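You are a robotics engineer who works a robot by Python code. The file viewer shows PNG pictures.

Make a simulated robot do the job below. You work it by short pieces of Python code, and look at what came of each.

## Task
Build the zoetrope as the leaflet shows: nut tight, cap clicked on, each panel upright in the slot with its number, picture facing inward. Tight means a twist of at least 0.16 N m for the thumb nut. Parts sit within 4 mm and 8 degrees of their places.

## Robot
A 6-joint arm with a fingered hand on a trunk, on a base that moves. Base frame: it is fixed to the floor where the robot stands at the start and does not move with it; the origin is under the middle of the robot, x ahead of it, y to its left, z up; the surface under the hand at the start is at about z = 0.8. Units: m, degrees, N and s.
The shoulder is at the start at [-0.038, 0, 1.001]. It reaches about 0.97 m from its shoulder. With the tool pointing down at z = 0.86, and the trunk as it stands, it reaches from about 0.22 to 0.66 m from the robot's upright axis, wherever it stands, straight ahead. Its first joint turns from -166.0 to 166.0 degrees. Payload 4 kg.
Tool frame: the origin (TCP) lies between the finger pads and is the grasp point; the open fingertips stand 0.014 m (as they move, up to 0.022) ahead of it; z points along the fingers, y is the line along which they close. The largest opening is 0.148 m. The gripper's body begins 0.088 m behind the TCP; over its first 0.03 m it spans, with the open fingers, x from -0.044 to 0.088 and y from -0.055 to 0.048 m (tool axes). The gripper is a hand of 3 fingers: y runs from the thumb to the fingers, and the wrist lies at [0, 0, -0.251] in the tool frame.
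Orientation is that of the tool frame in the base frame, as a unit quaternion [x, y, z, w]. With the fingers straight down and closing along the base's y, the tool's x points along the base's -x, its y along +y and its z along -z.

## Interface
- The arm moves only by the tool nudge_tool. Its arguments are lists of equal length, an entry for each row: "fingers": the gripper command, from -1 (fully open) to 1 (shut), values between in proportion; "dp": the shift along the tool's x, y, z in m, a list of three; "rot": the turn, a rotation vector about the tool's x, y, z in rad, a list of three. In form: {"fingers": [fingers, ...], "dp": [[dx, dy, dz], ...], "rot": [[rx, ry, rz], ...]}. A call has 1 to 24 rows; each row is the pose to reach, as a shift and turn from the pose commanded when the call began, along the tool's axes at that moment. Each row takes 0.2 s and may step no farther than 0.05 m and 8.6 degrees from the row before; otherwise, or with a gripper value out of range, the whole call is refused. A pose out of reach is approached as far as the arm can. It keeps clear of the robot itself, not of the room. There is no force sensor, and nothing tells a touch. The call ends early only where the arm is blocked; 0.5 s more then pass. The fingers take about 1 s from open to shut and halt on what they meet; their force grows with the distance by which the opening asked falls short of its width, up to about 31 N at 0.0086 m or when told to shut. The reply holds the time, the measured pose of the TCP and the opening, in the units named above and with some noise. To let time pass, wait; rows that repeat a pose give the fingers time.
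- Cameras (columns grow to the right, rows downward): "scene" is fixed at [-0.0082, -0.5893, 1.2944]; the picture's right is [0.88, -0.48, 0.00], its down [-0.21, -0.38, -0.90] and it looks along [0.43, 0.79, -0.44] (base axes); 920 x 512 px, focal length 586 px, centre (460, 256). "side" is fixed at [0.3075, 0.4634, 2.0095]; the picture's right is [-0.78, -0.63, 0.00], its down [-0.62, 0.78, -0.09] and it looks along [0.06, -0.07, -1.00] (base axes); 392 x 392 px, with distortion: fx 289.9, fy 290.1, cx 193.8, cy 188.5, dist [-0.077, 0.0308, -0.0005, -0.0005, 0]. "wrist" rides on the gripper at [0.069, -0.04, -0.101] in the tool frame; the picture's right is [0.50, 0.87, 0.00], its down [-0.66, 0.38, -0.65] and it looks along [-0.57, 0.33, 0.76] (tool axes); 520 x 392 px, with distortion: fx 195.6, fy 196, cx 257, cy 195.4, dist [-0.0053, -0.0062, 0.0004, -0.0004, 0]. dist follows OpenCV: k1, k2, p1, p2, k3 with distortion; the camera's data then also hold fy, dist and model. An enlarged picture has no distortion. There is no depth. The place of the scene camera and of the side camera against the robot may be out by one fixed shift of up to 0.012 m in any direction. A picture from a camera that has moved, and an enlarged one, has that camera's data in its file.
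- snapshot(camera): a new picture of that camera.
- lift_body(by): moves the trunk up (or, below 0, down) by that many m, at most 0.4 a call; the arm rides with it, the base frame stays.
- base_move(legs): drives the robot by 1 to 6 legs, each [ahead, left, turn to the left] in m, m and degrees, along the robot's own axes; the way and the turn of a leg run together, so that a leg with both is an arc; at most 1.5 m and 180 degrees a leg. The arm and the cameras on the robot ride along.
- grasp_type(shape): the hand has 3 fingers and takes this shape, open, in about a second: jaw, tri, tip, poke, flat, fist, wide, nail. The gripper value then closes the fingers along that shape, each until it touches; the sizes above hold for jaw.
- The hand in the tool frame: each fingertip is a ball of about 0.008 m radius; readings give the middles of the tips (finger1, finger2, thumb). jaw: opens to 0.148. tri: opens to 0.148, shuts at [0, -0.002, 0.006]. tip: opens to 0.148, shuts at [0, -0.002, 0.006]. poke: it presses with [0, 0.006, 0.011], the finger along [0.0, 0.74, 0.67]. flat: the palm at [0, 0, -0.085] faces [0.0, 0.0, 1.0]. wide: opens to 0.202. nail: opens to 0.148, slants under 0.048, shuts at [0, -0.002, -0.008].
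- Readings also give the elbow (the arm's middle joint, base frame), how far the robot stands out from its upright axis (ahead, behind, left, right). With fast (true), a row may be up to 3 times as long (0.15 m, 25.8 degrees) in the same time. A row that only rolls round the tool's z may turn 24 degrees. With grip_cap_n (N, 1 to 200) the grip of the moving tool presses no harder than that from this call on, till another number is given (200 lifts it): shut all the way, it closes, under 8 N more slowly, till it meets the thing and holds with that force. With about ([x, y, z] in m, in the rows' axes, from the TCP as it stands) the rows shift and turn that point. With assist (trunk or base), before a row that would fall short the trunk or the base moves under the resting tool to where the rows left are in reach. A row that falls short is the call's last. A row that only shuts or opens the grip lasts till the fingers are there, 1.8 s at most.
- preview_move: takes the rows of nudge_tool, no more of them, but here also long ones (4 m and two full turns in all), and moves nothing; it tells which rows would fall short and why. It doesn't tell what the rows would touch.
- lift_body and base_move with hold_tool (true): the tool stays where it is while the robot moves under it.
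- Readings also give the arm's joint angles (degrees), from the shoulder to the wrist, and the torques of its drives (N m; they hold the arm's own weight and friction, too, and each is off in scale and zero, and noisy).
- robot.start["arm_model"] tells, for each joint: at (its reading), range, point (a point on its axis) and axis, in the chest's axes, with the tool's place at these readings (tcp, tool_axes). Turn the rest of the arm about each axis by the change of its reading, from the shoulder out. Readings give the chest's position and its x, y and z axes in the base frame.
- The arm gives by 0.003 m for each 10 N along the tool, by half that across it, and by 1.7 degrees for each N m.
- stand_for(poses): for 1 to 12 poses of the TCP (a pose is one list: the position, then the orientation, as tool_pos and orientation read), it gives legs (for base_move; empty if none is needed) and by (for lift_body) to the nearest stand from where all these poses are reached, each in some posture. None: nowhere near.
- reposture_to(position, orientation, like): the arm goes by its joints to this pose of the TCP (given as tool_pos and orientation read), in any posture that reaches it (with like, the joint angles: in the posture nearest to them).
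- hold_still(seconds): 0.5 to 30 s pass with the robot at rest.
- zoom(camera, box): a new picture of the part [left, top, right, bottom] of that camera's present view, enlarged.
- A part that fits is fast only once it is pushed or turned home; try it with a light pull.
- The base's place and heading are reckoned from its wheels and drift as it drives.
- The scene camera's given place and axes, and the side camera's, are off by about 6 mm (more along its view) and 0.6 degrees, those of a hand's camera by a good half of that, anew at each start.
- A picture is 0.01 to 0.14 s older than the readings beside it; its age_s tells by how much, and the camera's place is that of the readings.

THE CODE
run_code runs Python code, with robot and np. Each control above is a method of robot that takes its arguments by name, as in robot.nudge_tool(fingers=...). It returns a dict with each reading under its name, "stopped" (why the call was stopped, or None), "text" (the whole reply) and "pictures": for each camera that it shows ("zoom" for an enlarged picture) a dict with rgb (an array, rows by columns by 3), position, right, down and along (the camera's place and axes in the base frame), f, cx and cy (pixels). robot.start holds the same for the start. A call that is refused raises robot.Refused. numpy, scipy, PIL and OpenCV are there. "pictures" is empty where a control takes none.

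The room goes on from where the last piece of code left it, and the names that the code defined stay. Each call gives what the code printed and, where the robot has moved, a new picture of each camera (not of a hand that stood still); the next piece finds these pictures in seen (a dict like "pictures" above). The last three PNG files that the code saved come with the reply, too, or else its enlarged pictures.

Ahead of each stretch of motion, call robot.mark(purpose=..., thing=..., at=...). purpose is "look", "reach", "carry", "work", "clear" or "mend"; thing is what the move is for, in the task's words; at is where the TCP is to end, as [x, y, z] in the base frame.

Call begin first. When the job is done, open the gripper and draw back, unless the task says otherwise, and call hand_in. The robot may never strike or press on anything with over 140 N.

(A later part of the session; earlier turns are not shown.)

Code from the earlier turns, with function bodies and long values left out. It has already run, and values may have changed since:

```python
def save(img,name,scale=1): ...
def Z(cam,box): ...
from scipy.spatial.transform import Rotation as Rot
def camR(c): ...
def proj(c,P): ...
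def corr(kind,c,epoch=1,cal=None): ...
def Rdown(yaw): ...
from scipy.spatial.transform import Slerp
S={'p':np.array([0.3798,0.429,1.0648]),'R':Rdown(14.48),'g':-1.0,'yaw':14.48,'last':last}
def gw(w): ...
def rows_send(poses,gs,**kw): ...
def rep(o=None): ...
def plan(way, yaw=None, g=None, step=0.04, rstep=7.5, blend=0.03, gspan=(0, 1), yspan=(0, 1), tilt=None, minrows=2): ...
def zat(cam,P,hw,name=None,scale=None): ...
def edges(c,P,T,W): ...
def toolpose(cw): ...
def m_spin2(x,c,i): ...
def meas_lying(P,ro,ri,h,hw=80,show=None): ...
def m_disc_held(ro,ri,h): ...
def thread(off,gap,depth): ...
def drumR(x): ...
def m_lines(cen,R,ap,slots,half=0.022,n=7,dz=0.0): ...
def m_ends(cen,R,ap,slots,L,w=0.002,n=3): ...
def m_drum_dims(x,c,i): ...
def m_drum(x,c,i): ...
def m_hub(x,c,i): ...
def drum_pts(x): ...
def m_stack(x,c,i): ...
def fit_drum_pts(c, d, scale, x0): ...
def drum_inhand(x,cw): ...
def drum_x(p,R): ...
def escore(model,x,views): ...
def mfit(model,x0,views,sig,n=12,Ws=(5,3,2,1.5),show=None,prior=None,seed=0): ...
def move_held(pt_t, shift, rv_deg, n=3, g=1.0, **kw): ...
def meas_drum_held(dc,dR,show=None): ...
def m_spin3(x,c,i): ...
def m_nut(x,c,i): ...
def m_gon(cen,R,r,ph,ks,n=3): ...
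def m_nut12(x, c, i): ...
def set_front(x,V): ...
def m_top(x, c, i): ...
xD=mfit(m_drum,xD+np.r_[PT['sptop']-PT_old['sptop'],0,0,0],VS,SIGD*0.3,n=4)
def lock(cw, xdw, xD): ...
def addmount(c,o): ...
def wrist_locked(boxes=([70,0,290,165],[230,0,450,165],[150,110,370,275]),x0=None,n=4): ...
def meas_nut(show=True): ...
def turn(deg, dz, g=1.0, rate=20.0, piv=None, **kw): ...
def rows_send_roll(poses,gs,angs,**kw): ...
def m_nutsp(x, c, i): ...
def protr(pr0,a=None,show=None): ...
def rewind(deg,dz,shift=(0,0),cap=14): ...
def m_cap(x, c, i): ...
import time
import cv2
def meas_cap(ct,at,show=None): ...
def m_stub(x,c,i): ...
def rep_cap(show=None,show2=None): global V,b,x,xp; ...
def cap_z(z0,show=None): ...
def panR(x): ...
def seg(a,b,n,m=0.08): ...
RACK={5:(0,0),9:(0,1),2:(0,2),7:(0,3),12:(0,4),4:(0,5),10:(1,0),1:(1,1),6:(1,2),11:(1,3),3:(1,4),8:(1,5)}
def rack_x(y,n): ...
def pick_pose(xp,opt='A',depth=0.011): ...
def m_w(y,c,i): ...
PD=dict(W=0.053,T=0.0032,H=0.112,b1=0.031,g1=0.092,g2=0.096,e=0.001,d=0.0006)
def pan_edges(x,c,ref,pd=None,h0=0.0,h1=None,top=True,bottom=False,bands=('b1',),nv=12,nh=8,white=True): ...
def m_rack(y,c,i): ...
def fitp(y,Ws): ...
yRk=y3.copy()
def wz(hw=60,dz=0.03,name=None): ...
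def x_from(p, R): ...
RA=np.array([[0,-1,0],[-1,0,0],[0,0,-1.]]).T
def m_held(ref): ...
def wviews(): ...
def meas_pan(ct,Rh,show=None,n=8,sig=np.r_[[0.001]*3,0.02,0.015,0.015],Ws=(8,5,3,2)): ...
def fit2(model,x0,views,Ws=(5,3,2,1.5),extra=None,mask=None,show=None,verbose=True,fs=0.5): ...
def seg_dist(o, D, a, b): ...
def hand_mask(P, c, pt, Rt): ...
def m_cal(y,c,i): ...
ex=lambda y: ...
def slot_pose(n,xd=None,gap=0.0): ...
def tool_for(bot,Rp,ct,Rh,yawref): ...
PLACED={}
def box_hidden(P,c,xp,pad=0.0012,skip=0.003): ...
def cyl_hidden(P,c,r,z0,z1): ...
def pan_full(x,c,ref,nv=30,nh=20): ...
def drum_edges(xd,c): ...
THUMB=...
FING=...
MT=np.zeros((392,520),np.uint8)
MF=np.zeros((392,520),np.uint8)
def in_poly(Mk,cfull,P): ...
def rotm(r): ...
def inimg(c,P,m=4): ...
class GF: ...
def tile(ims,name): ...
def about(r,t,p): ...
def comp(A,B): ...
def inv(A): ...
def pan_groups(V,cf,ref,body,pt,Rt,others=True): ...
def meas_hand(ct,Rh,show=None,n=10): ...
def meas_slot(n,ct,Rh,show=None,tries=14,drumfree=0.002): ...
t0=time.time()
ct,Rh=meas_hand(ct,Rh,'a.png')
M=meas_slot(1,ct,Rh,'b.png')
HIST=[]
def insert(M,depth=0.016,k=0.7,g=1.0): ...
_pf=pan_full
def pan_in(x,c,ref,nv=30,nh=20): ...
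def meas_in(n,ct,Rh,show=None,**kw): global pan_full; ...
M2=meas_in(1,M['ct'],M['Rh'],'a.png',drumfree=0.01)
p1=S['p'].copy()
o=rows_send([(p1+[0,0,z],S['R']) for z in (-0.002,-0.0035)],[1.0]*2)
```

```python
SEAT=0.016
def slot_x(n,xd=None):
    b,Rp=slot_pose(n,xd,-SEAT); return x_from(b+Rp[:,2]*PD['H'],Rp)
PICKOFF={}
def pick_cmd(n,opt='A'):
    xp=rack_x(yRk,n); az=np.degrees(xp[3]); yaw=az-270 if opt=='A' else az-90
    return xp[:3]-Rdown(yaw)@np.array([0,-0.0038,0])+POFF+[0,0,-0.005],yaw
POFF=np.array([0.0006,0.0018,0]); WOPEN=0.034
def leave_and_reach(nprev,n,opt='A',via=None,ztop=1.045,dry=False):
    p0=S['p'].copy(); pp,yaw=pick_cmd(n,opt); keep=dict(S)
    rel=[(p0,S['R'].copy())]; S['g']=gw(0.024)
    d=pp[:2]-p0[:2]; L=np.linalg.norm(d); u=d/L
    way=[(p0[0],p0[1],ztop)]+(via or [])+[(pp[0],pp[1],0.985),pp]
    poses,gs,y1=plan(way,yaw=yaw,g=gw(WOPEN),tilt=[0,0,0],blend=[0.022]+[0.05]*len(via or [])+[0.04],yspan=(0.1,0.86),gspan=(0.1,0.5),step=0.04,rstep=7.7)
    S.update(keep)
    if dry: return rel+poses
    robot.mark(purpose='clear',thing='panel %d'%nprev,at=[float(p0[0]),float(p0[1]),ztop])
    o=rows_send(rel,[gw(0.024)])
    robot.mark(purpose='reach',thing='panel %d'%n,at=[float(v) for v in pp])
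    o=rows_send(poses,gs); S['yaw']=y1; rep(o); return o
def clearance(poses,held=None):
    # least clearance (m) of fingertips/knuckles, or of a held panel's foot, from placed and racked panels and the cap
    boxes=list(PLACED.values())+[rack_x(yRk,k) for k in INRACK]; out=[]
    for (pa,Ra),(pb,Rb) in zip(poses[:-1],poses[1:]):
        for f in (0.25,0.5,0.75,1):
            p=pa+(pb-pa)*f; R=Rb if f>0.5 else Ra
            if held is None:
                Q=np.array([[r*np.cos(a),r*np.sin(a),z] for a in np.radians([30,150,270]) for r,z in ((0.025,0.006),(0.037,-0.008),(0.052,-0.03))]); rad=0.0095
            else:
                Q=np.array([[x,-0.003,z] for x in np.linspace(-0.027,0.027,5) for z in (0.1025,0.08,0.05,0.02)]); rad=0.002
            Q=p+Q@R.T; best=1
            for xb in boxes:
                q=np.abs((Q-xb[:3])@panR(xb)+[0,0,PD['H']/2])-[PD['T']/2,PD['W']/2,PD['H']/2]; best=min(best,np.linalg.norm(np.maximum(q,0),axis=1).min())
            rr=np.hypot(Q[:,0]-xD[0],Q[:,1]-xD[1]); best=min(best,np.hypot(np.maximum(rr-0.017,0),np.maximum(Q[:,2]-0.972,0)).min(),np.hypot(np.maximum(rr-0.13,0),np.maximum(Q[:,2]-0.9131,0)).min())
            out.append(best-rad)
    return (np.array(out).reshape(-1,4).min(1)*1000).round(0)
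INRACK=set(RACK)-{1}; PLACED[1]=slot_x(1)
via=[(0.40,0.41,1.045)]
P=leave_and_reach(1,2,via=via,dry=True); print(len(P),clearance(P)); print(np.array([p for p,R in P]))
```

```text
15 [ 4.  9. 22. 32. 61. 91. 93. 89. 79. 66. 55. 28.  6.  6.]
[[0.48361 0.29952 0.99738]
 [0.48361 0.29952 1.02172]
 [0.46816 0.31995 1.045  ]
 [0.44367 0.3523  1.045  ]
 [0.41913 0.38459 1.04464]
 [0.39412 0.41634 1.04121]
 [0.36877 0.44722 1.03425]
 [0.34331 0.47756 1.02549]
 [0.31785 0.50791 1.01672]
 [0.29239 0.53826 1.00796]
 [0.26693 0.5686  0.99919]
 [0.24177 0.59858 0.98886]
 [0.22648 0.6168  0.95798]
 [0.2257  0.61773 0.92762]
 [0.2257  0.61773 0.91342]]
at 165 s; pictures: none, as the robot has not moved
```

```python
def plan2(pre,way,post,yaw,g=None,tilt=None,blend=0.03,step=0.042,rstep=8.0,yspan=(0,1),gspan=(0,1)):
    # pre: straight rows at the start; way: rounded path from pre[-1] to post[0]; post: straight rows at the end
    P=[np.array(pre[-1],float)]+[np.array(w,float) for w in way]+[np.array(post[0],float)]; pts=[P[0]]
    for i in range(1,len(P)-1):
        a,b,c=P[i-1],P[i],P[i+1]; la,lc=np.linalg.norm(b-a),np.linalg.norm(c-b); bl=blend[i-1] if np.ndim(blend) else blend
        if la<1e-9 or lc<1e-9: continue
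        s=b+(a-b)/la*min(bl,la*(1 if i==1 else .5)); e=b+(c-b)/lc*min(bl,lc*(1 if i==len(P)-2 else .5))
        pts+=[(1-t)**2*s+2*t*(1-t)*b+t*t*e for t in np.linspace(0,1,12)]
    pts.append(P[-1]); pts=np.array(pts); L=np.r_[0,np.cumsum(np.linalg.norm(np.diff(pts,axis=0),axis=1)+1e-12)]
    y0=S['yaw']; g0=S['g']; g1=g0 if g is None else g; T0=S['R']@Rdown(y0).T; T1=T0 if tilt is None else Rot.from_rotvec(np.radians(tilt)).as_matrix()
    sl=Slerp([0,1],Rot.from_matrix([T0,T1])); u=np.linspace(0,1,400); sp=lambda u,a:np.clip((u-a[0])/(a[1]-a[0]),0,1)
    cost=np.r_[0,np.cumsum(np.maximum(np.maximum(np.diff(u)*L[-1]/step,np.abs(np.diff(sp(u,yspan)))*abs(yaw-y0)/rstep),1e-9))]
    n=int(np.ceil(cost[-1])); us=np.interp(np.arange(1,n+1)/n*cost[-1],cost,u)
    poses=[(np.array(p,float),S['R'].copy()) for p in pre]; gs=[g0]*len(pre)
    for x in us:
        f=float(sp(x,yspan)); poses.append((np.array([np.interp(x*L[-1],L,pts[:,k]) for k in range(3)]),sl(f).as_matrix()@Rdown(y0+(yaw-y0)*f))); gs.append(g0+(g1-g0)*float(sp(x,gspan)))
    for p in post[1:]: poses.append((np.array(p,float),poses[-1][1])); gs.append(g1)
    return poses,gs
def leave_and_reach(nprev,n,opt='A',via=None,ztop=1.05,dry=False,dyaw=0):
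    p0=S['p'].copy(); pp,yaw=pick_cmd(n,opt); g0=S['g']; S['g']=gw(0.028); up=np.array([0,0,1.])
    way=[(p0[0],p0[1],ztop)]+(via or [])+[(pp[0],pp[1],0.995)]
    poses,gs=plan2([p0+up*0.012,p0+up*0.032],way,[pp+up*0.042,pp+up*0.016,pp+up*0.004,pp],yaw,g=gw(WOPEN),tilt=[0,0,0],blend=[0.02]+[0.05]*len(via or [])+[0.04],gspan=(0,0.3))
    S['g']=g0
    if dry: return [(p0,S['R'])]+poses
    robot.mark(purpose='clear',thing='panel %d'%nprev,at=[float(p0[0]),float(p0[1]),ztop])
    o=rows_send([(p0,S['R'].copy())],[gw(0.028)])
    robot.mark(purpose='reach',thing='panel %d'%n,at=[float(v) for v in pp])
    o=rows_send(poses,gs); S['yaw']=yaw; rep(o); return o
def meas_drum(show=None,n=10):
    cs=corr('scene',zat('scene',np.array([0.3677,0.2742,0.945]),90)); cd=corr('side',zat('side',np.array([0.3677,0.2742,0.91]),40)); G=[]
    for c in (cs,cd):
        P,T=drum_edges(xD,c); ok=inimg(c,P)&~cyl_hidden(P,c,0.017,0.9,0.975)
        for xp in PLACED.values(): ok&=~box_hidden(P,c,xp,pad=0.003,skip=0)
        G.append((c,'d',P[ok],T[ok]))
    F=GF(G,lambda y:{'d':about(y[3:6],y[:3],xD[:3])},lambda y:y/np.r_[[0.001]*3,0.02,0.02,0.3])
    best=None
    for a in np.radians([0,1,-1,2.5,-2.5,4.5,-4.5,7,-7,10,-10,13,-13]):
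        y=F.run(np.r_[np.zeros(5),a],(8,5,3,1.5))
        if best is None or F.score>best[0]: best=(F.score,y)
    y=F.multi(best[1],np.r_[[0.0003]*3,0.006,0.006,0.005],n=n); R=rotm(y[3:6])@drumR(xD); az=xD[5]+y[5]; rv=Rot.from_matrix(R@Rot.from_euler('z',-az).as_matrix()).as_rotvec()
    xd=np.r_[xD[:3]+y[:3],rv[:2],az+rv[2]]; print('drum',F.info,xd[:3],'tilt',np.degrees(xd[3:5]).round(2),'az',np.degrees(xd[5]).round(2))
    if show: tile([F.draw(y,cs,1.2),F.draw(y,cd,1.2)],show)
    return xd
def set_drum(xd):
    global xD
    xD=xd.copy()
    for k in PLACED: PLACED[k]=slot_x(k)
def meas_pick(n,opt='A',show=None):
    xp=rack_x(yRk,n); cf=corr('wrist',robot.snapshot(camera='wrist')['pictures']['wrist']); V=wviews(); pt,Rt=toolpose(V[0]); G=[]
    for c in V:
        P,T=pan_edges(xp,c,xp,h0=0,h1=0.09,bands=('b1',),nv=40,nh=24); ok=inimg(c,P); G.append((c,'p',P[ok],T[ok]))
    F=GF(G,lambda y:{'p':about(y[3:6],y[:3],xp[:3])},lambda y:y/np.r_[[0.002]*2,0.0012,[0.004]*3]); y=F.multi(np.zeros(6),np.r_[[0.0015]*3,[0.002]*3],n=14,Ws=(12,7,4,2))
    R,t=F.xf(y)['p']; c_=Rt.T@(R@xp[:3]+t-pt); print('pick',n,F.info,'top in tool',(c_*1000).round(2),'shift',(y[:3]*1000).round(1))
    if show: tile([F.draw(y,c,1.3) for c in V],show)
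    return c_
P=leave_and_reach(1,2,via=via,dry=True); print(len(P),clearance(P))
o=leave_and_reach(1,2,via=via)
xd=meas_drum('a.png'); c_=meas_pick(2,show='b.png')
```

```text
17 [ 4.  4. 14. 26. 36. 65. 96. 95. 94. 82. 71. 59. 25.  7.  6.  6.]
t 170.2 cmd [0.2257  0.61773 0.91342] err mm [-2.6 -1.9 -0.5] rot err [-0.18  0.15 -0.13] w 0.0336 None
  q [-54.5, 6.5, 0.0, 116.3, -11.7, 51.3, 65.4] tau [-1.78, -13.45, -0.14, -6.04, -0.09, -0.12, -0.04] chest [0.0192, 0.2349, 1.0063] tips [[0.0216, 0.0125, 0.0059], [-0.0216, 0.013, 0.0058], [-0.0002, -0.0251, 0.0063]]
drum n 1078/1124 med 0.25 inl 0.90 score 831 [0.36702 0.27382 0.91311] tilt [-0.03  0.16] az 12.29
pick 2 n 234/239 med 0.20 inl 0.91 score 192 top in tool [ 0.79 -2.51 -5.49] shift [2.1 0.6 0.4]
at 170 s; pictures: scene, wrist, side, a.png, b.png
```

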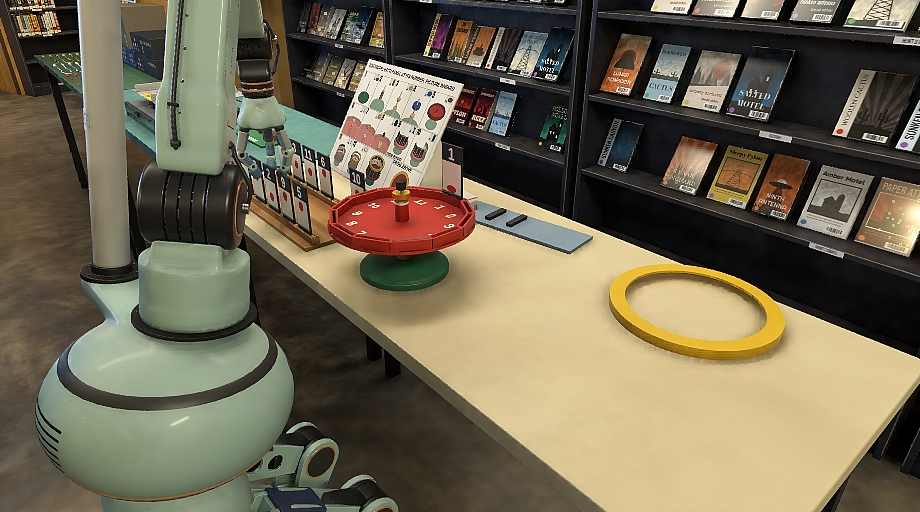

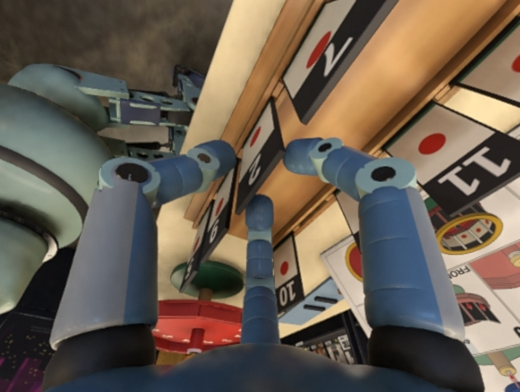

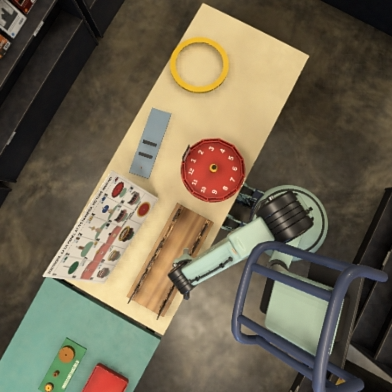

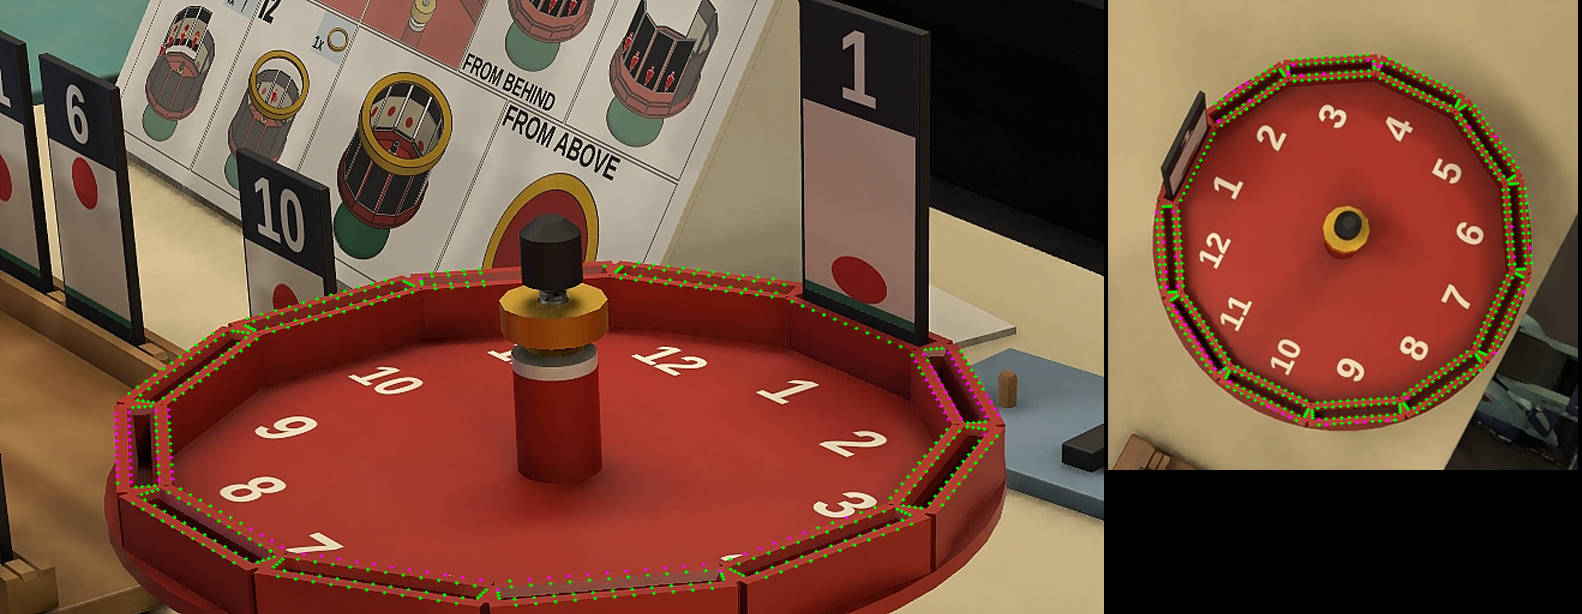

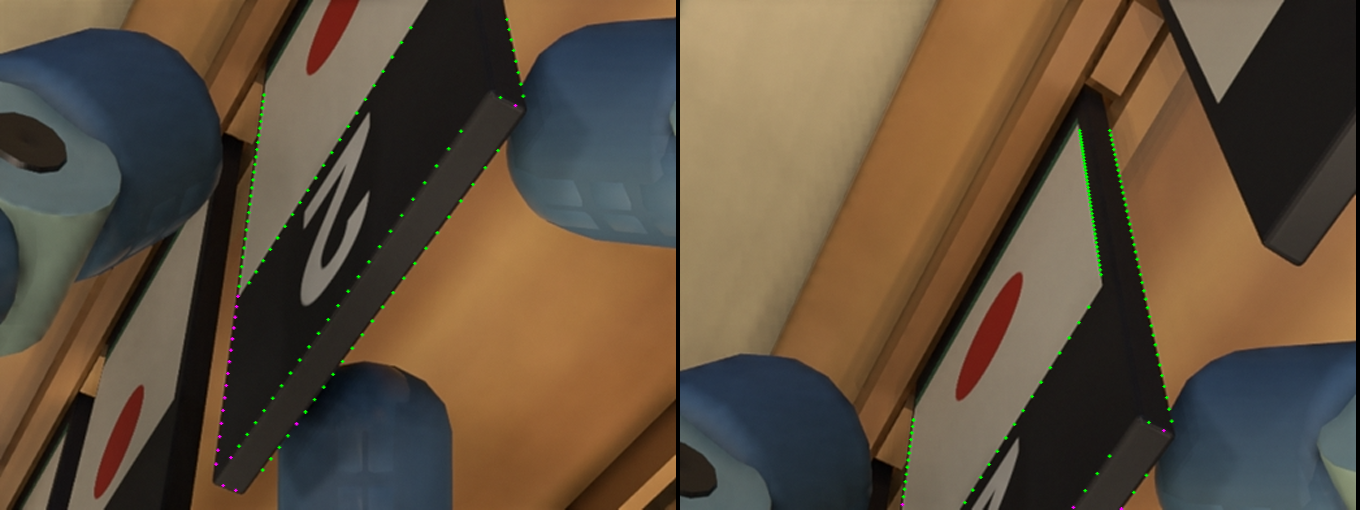

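```python
set_drum(xd)
CT0=np.array([0.0008,-0.0044,-0.0062]); RH0=Rot.from_rotvec(np.radians([-1.15,-0.15,-0.55])).as_matrix()@RA
def close_on(n,c_,RAo=None):
    e=c_-CT0; sh=np.array([0,e[1]*0.7 if abs(e[1])>0.001 else 0,0]); p=S['p']+S['R']@sh
    if sh.any(): o=rows_send([(p,S['R'])]*2,[gw(0.02),1.0],grip_cap_n=15)
    else: o=rows_send([(p,S['R'])],[1.0],grip_cap_n=15)
    rep(o); INRACK.discard(n); return o
COFF=np.array([-0.0015,0.002,0.001])
def carry_plan(n,ct,Rh,yawref,via=None,zc=1.145,coff=None):
    p0=S['p'].copy(); up=np.array([0,0,1.]); p,yaw,tilt,_=tool_for(*slot_pose(n,gap=0.0045),ct,Rh,yawref); p=p+(COFF if coff is None else coff)
    d=p[:2]-p0[:2]; u=d/np.linalg.norm(d)
    way=(via if via is not None else [np.r_[p0[:2],1.065],np.r_[p0[:2]+u*0.16,zc]])+[np.r_[p[:2],zc]]
    post=[np.r_[p[:2],z] for z in (1.128,1.108,1.075,1.045,p[2]+0.007,p[2])]
    return plan2([p0+up*z for z in (0.005,0.018,0.045,0.085,0.12)],way,post,yaw,tilt=tilt,blend=[0.03]+[0.05]*(len(way)-2)+[0.03]),yaw,p
def preview(poses):
    p0,R0=S['p'],S['R']; idx=np.unique(np.linspace(0,len(poses)-1,min(24,len(poses))).round().astype(int)); ch=[poses[i] for i in idx]
    # turns beyond 180 degrees can't be written as one rotation vector from the start; preview only what can
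    r=robot.preview_move(fingers=[float(S['g'])]*len(ch),dp=[(R0.T@(p-p0)).tolist() for p,R in ch],rot=[Rot.from_matrix(R0.T@R).as_rotvec().tolist() for p,R in ch]); return r['text']
o=close_on(2,c_); ct,Rh=meas_hand(CT0,RA,'a.png')
(poses,gs),yaw,p=carry_plan(2,ct+[0,0.0004,-0.0005],RH0,-108); print(len(poses),yaw,p,clearance([(S['p'],S['R'])]+poses,held=True)); print(preview(poses))
```

```text
t 171.9 cmd [0.227   0.61797 0.91342] err mm [-0.9 -1.5 -0.7] rot err [-0.18  0.15 -0.13] w 0.0044 None
  q [-54.2, 6.6, 0.0, 116.2, -11.6, 51.3, 65.1] tau [-1.5, -12.77, -0.02, -6.47, -0.02, -0.03, 0.02] chest [0.0192, 0.2349, 1.0063] tips [[0.0076, 0.0051, 0.0062], [-0.0081, 0.005, 0.0057], [-0.0004, -0.0125, 0.0061]]
n 219/250 med 0.20 inl 0.93 score 185 in hand [ 1.14 -5.45 -6.24] [-0.51  0.11 -0.94] bottom [  1.36  -4.46 103.56]
23 -108.26053546494411 [0.47987 0.23822 1.02128] [ 13.  13.  13.  13.  13.  24.  52.  73.  93. 113. 127. 125. 102.  84.  66.  44.  37.  18.   4.   4.   4.   4.   4.]
every row is in reach
fingertips at the last pose, as now bent (base frame): [[0.486, 0.243, 1.015], [0.482, 0.229, 1.015], [0.468, 0.241, 1.016]]
at 172 s; pictures: scene, wrist, side, a.png
```

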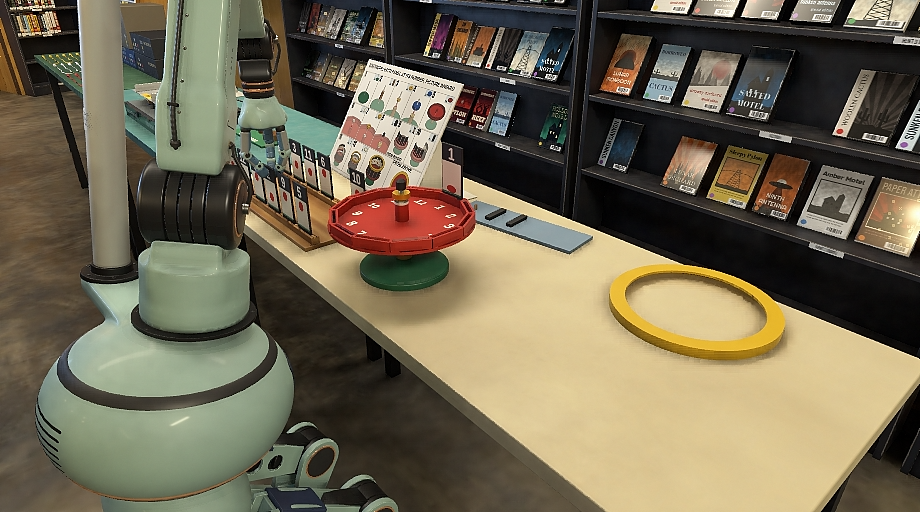

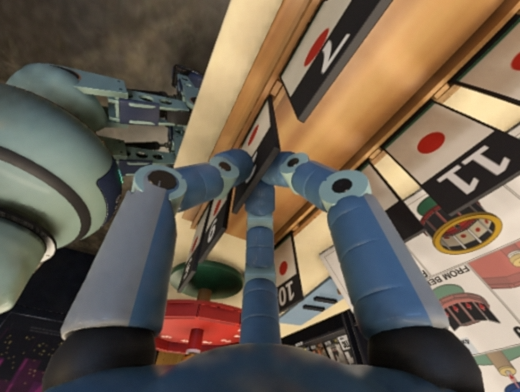

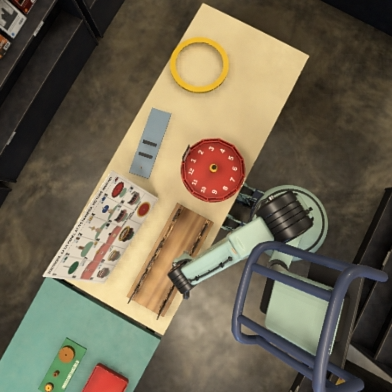

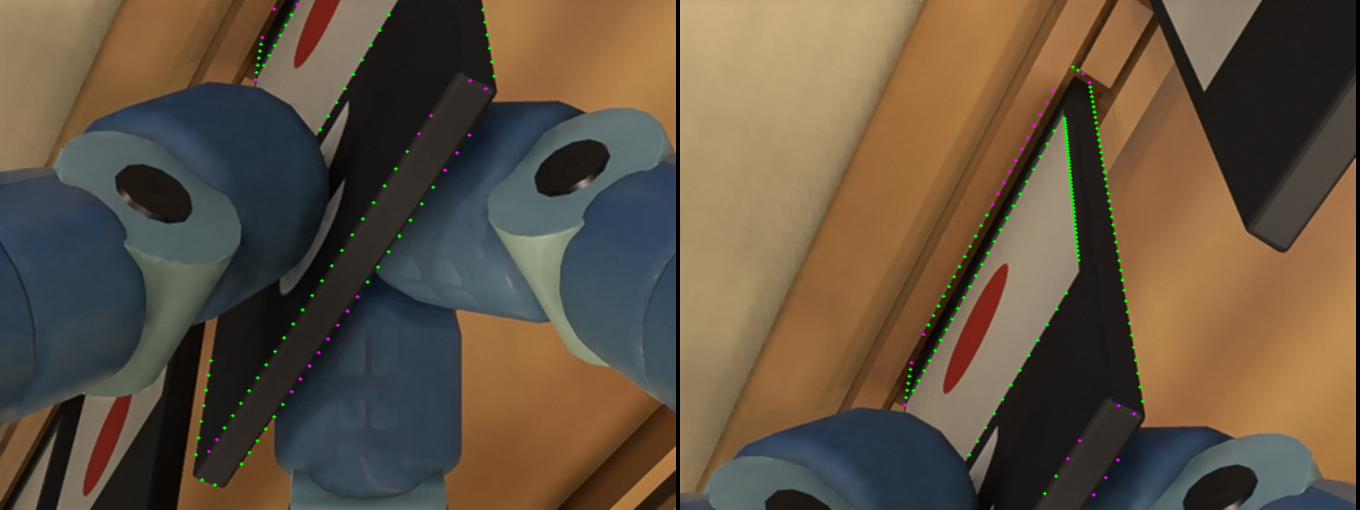

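```python
def carry_plan(n,ct,Rh,yawref,via=None,zc=1.145,coff=None,bias=None):
    p0=S['p'].copy(); up=np.array([0,0,1.]); b0,Rp=slot_pose(n,gap=0.0045); p,yaw,tilt,_=tool_for(b0,Rp,ct,Rh,yawref); p=p+(COFF if coff is None else coff)
    if bias is None: bias=Rp[:,1]*0.005 if n<12 else -Rp[:,0]*0.005      # away from the neighbour already in
    d=p[:2]-p0[:2]; u=d/np.linalg.norm(d); bias=np.r_[bias[:2],0]
    way=(via if via is not None else [np.r_[p0[:2],1.065],np.r_[p0[:2]+u*0.16,zc]])+[np.r_[p[:2],zc]+bias]
    post=[np.r_[p[:2],z]+bias*k for z,k in ((1.128,1),(1.105,1),(1.072,0.5),(1.043,0.1),(p[2]+0.007,0),(p[2],0))]
    return plan2([p0+up*z for z in (0.005,0.018,0.045,0.085,0.12)],way,post,yaw,tilt=tilt,blend=[0.03]+[0.05]*(len(way)-2)+[0.03]),yaw,p
def do_carry(n,ct,Rh,yawref,minclear=2,**kw):
    (poses,gs),yaw,p=carry_plan(n,ct,Rh,yawref,**kw); cl=clearance([(S['p'],S['R'])]+poses,held=True); print(len(poses),'rows, yaw',round(yaw,1),'clear',cl)
    assert cl.min()>=minclear
    robot.mark(purpose='carry',thing='panel %d'%n,at=[float(v) for v in p-[0,0,0.0205]])
    o=rows_send(poses,gs); S['yaw']=yaw; rep(o); return o
def expect(ct): return np.array([ct[0],-0.0047,ct[2]-0.0005])
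o=do_carry(2,expect(ct),RH0,-108)
ct,Rh=meas_hand(expect(ct),RH0); M=meas_slot(2,ct,Rh,'a.png')
```

```text
23 rows, yaw -108.3 clear [ 13.  13.  13.  13.  13.  24.  52.  73.  94. 114. 127. 125. 101.  82.  66.  45.  37.  20.   9.   7.   5.   4.   4.]
t 177.0 cmd [0.47954 0.23833 1.02128] err mm [-0.4 -2.   0.2] rot err [ 0.13 -0.07  0.44] w 0.0033 None
  q [18.0, -1.0, 0.0, 101.8, 4.2, 69.8, 13.2] tau [0.54, -13.1, -0.08, -7.16, 0.13, -0.06, -0.09] chest [0.0192, 0.2349, 1.0063] tips [[0.0053, 0.0042, 0.0056], [-0.0051, 0.0045, 0.0048], [-0.0001, -0.0103, 0.0064]]
n 158/249 med 0.24 inl 0.88 score 123 in hand [ 1.35 -4.46 -7.05] [-3.75 -1.56 -0.47] bottom [ -1.6    2.74 102.47]
n 761/829 med 0.21 inl 0.89 score 613 | slot 2 bottom off (inward,along,up) mm [-2.45 -1.23  4.49] turn in slot axes [-0.62  1.27  0.62]
  cam shift [-1.3 -0.6  0.8] [-0.05  0.05  0.07] drum turn -0.0 in hand [ 1.63 -4.6  -7.26] [-2.44  0.4  -0.92] cmd-tool mm [-1.29  2.39  1.57]
at 177 s; pictures: scene, wrist, side, a.png
```

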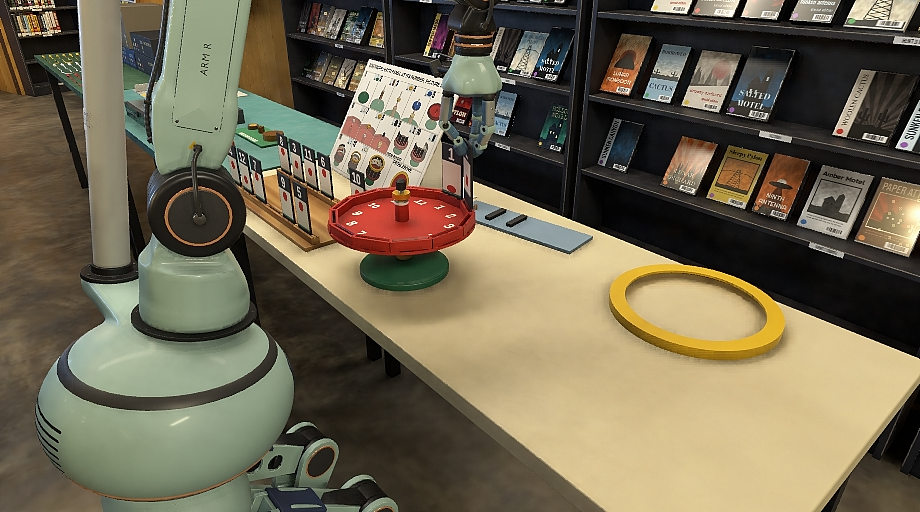

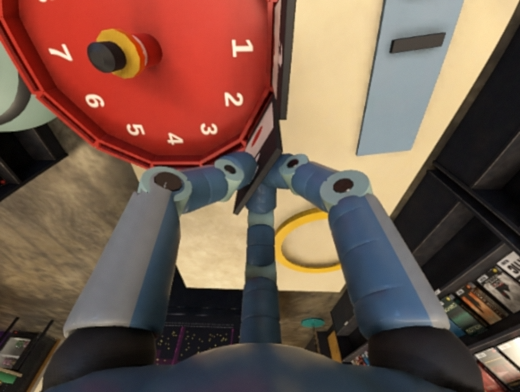

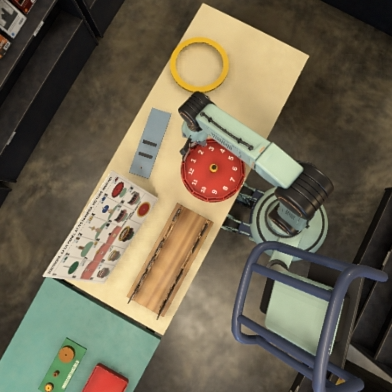

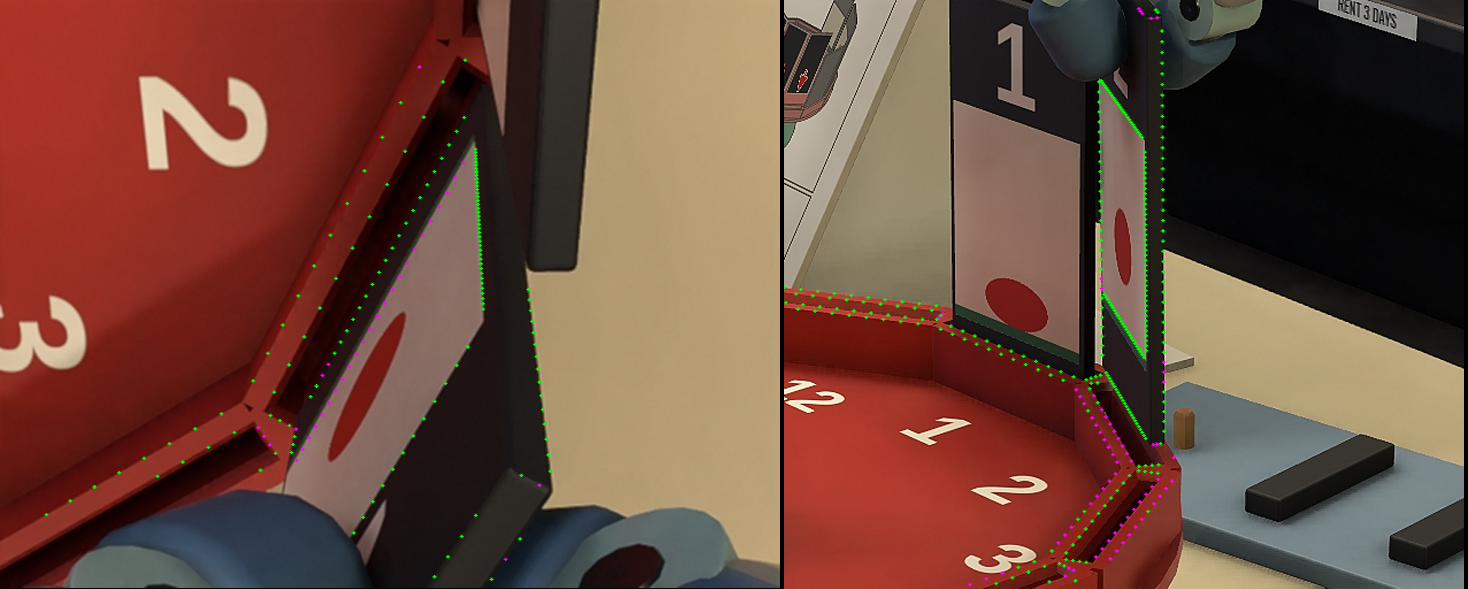

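```python
ct,Rh=meas_hand(M['ct'],M['Rh']); M=meas_slot(2,ct,Rh); HIST.append((2,M))
def correct(M,gap=0.002,k=0.75,krot=0.8):
    bt=M['ct']-M['Rh'][:,2]*PD['H']; rv=-M['rv']*krot
    sh=np.r_[-M['dw'][:2]*k,-(M['d'][2]-gap)]
    return move_held(bt,sh,rv,n=1)
o=correct(M)
ct,Rh=meas_hand(M['ct'],M['Rh']); M=meas_slot(2,ct,Rh,'a.png')
```

```text
n 201/252 med 0.17 inl 0.92 score 170 in hand [ 1.41 -4.45 -6.8 ] [-2.23  0.71 -0.83] bottom [  2.8   -0.19 102.91]
n 769/821 med 0.22 inl 0.87 score 607 | slot 2 bottom off (inward,along,up) mm [-2.42 -1.28  4.49] turn in slot axes [-0.66  1.24  0.63]
  cam shift [-1.3 -0.6  0.8] [-0.05  0.05  0.08] drum turn 0.0 in hand [ 1.64 -4.6  -7.27] [-2.42  0.43 -0.93] cmd-tool mm [-1.3   2.43  1.57]
t 177.6 cmd [0.47946 0.23831 1.01875] err mm [-0.6 -1.2 -0.6] rot err [-0.14  0.05 -0.03] w 0.0033 None
  q [17.6, -0.2, 0.0, 101.2, 3.7, 70.7, 14.6] tau [0.86, -13.57, 0.11, -7.0, 0.12, 0.03, -0.06] chest [0.0192, 0.2349, 1.0063] tips [[0.0053, 0.0042, 0.0056], [-0.0051, 0.0045, 0.0048], [-0.0001, -0.0103, 0.0064]]
n 210/252 med 0.18 inl 0.97 score 182 in hand [ 1.54 -4.57 -7.15] [-2.28  0.71 -0.88] bottom [  2.93  -0.22 102.56]
n 737/784 med 0.24 inl 0.89 score 576 | slot 2 bottom off (inward,along,up) mm [-0.35  0.05  1.91] turn in slot axes [-0.03  0.21 -0.24]
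  cam shift [ 0.9 -0.2  0.4] [-0.14  0.03  0.22] drum turn 0.02 in hand [ 1.67 -4.58 -7.27] [-2.31  0.36 -0.95] cmd-tool mm [-1.04  2.56  1.65]
at 178 s; pictures: scene, wrist, side, a.png
```

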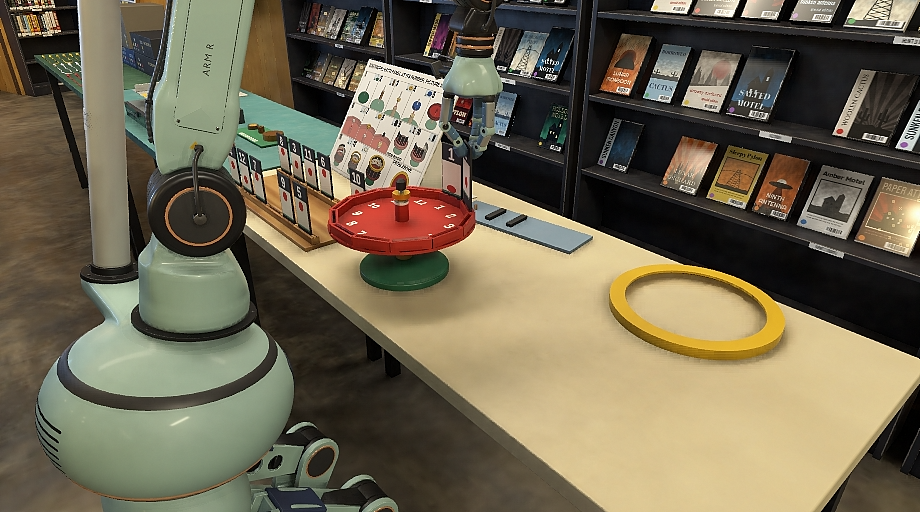

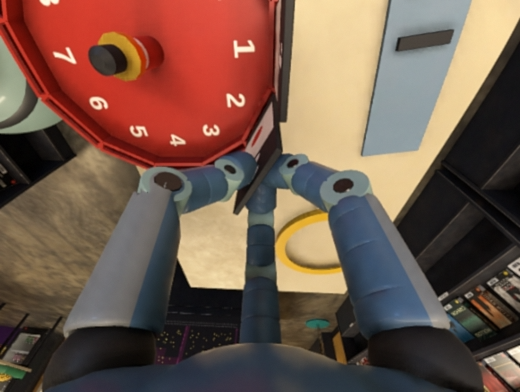

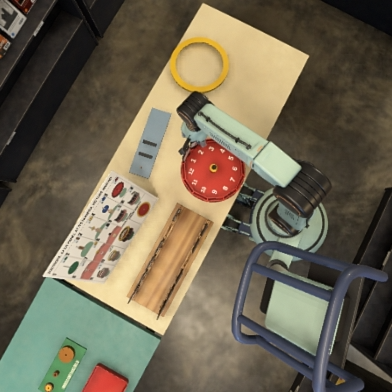

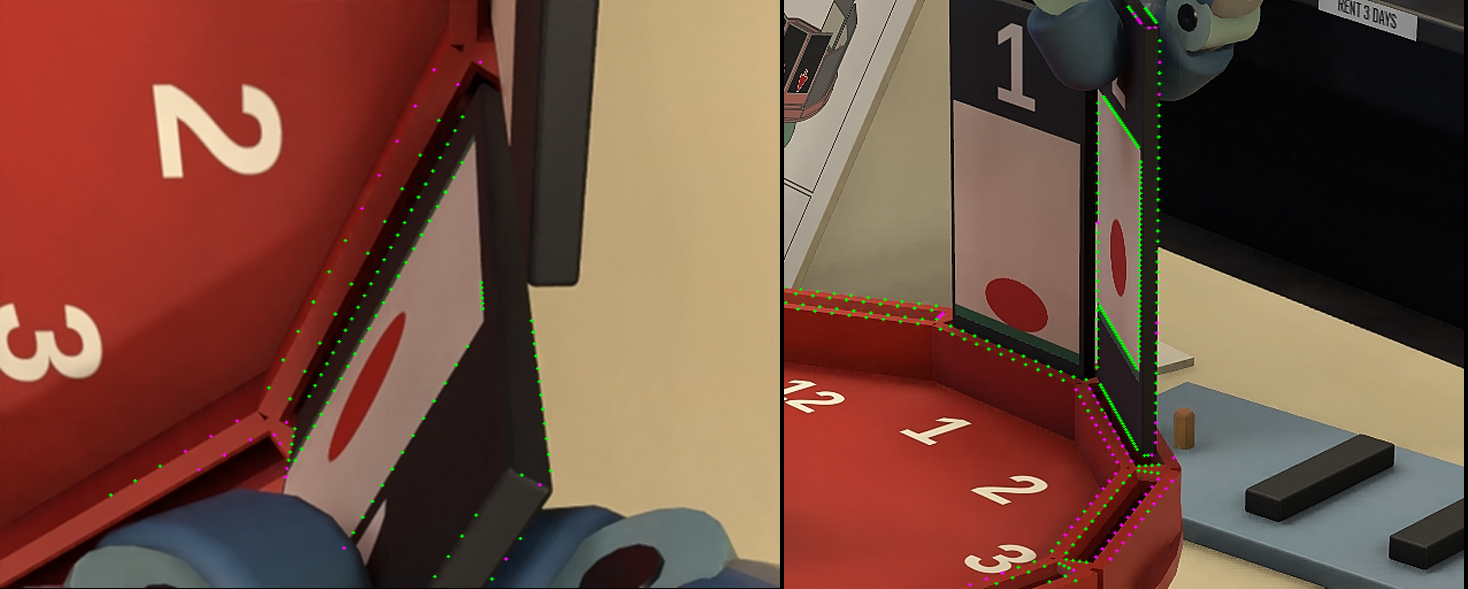

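```python
def insert(M,depth=0.016,k=0.7,g=1.0):
    d=M['dw'].copy(); dd=M['R0']@(M['d']*np.r_[np.abs(M['d'][:2])>0.0006,0]); p1=S['p']-np.r_[dd[:2]*k,0]; gap=M['d'][2]
    zs=([-(gap-0.0015)] if gap>0.003 else [])+[-(gap+0.002),-(gap+0.007),-(gap+0.013),-(gap+depth)]
    o=rows_send([(p1+[0,0,z],S['R']) for z in zs],[g]*len(zs)); rep(o); return o
def pan_groups(V,cf,ref,body,pt,Rt,others=True):
    G=[]
    for c in V:
        P,T=pan_full(ref,c,ref,nv=40,nh=24); ok=inimg(c,P); wr=c['rgb'].shape[1]<800
        if wr: ok&=~in_poly(MT,cf,P)
        else: ok&=hand_mask(P,c,pt,Rt)&~cyl_hidden(P,c,0.017,0.9,0.975)
        if others:
            for xp in PLACED.values(): ok&=~box_hidden(P,c,xp,pad=0.0003 if wr else 0.002,skip=0)
        G.append((c,body,P[ok],T[ok]))
    return G
o=insert(M); M2=meas_in(2,M['ct'],M['Rh'],'a.png')
```

```text
t 178.7 cmd [0.47946 0.23831 1.00085] err mm [ 0.6 -0.6 -0.9] rot err [-0.   -0.14  0.06] w 0.0033 None
  q [17.4, 0.6, 0.0, 103.1, 3.7, 67.9, 14.6] tau [0.3, -13.4, -0.18, -6.51, 0.01, 0.03, 0.02] chest [0.0192, 0.2349, 1.0063] tips [[0.0053, 0.0042, 0.0056], [-0.0051, 0.0045, 0.0048], [-0.0001, -0.0103, 0.0064]]
n 184/211 med 0.16 inl 0.95 score 161 in hand [ 1.4  -4.38 -6.78] [-1.94  0.54 -0.91] bottom [  2.47  -0.67 102.96]
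n 618/707 med 0.25 inl 0.88 score 474 | slot 2 bottom off (inward,along,up) mm [ -0.23  -0.95 -15.45] turn in slot axes [-0.32  0.05  0.42]
  cam shift [-0.  -0.1 -0.3] [-0.13  0.16  0.34] drum turn 0.07 in hand [ 1.82 -4.37 -7.4 ] [-2.01  0.58 -1.83] cmd-tool mm [-1.1   2.18  1.22]
at 179 s; pictures: scene, wrist, side, a.png
```

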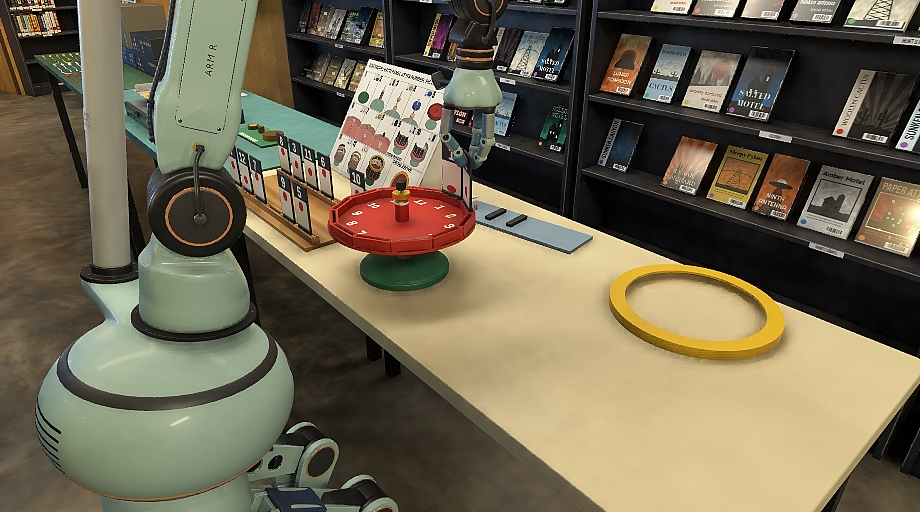

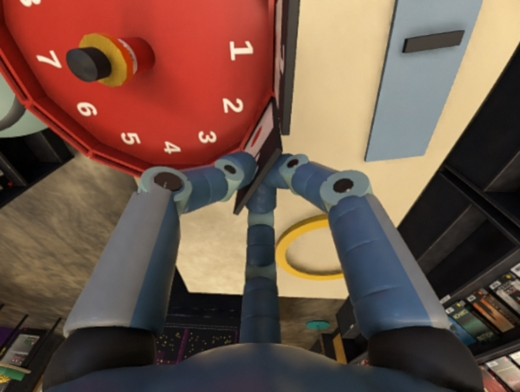

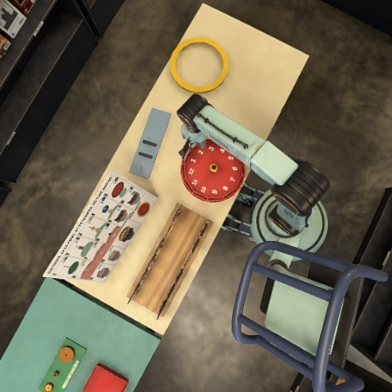

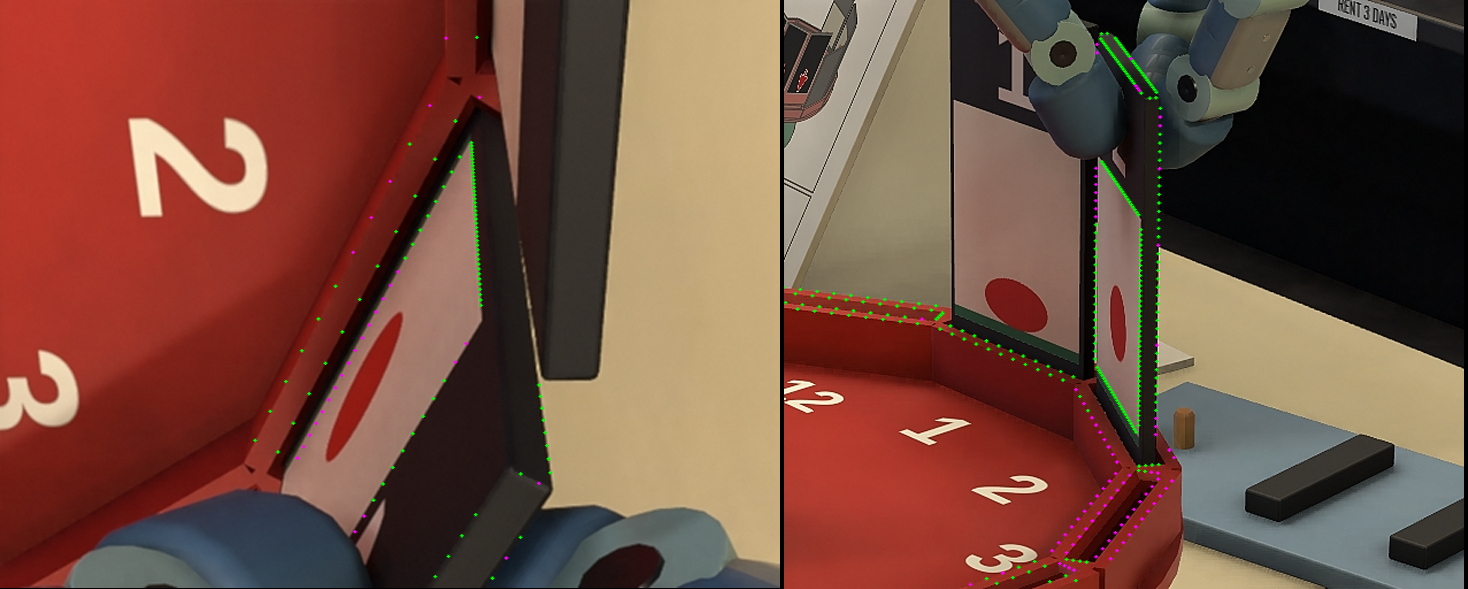

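```python
POFF=np.array([0.0020,0.0021,0]); PLACED[2]=slot_x(2)
def next_pick(nprev,n,via,opt='A',minclear=3,**kw):
    P=leave_and_reach(nprev,n,opt=opt,via=via,dry=True,**kw); cl=clearance(P); print(len(P),'rows, clear',cl); assert cl.min()>=minclear
    if abs(pick_cmd(n,opt)[1]-S['yaw'])<175:
        t=preview(P[1:]); print(t.split('\n')[0]); assert 'every row is in reach' in t
    o=leave_and_reach(nprev,n,opt=opt,via=via,**kw)
    xd=meas_drum('a.png'); c_=meas_pick(n,show='b.png'); return xd,c_
xd,c_=next_pick(2,3,[(0.41,0.43,1.05)])
```

```text
21 rows, clear [  3.   4.  16.  27.  28.  36.  59.  87. 106. 101.  98.  88.  82.  76.  71.  59.  26.   8.   7.   7.]
every row is in reach
t 184.6 cmd [0.32493 0.77836 0.91342] err mm [-2.  -1.  -2.1] rot err [-0.16 -0.01  0.12] w 0.0326 None
  q [-51.3, 32.6, 0.0, 73.1, -9.6, 67.7, 58.4] tau [-3.22, -21.22, -0.28, -6.96, 0.02, -0.1, -0.03] chest [0.0192, 0.2349, 1.0063] tips [[0.0211, 0.0122, 0.0056], [-0.0206, 0.0134, 0.0063], [0.0, -0.0249, 0.006]]
drum n 1011/1049 med 0.24 inl 0.91 score 798 [0.36702 0.27379 0.91308] tilt [0.01 0.12] az 12.55
pick 3 n 230/240 med 0.17 inl 0.93 score 196 top in tool [ 0.32 -3.5  -5.98] shift [ 1.9 -0.1  0.5]
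at 185 s; pictures: scene, wrist, side, a.png, b.png
```

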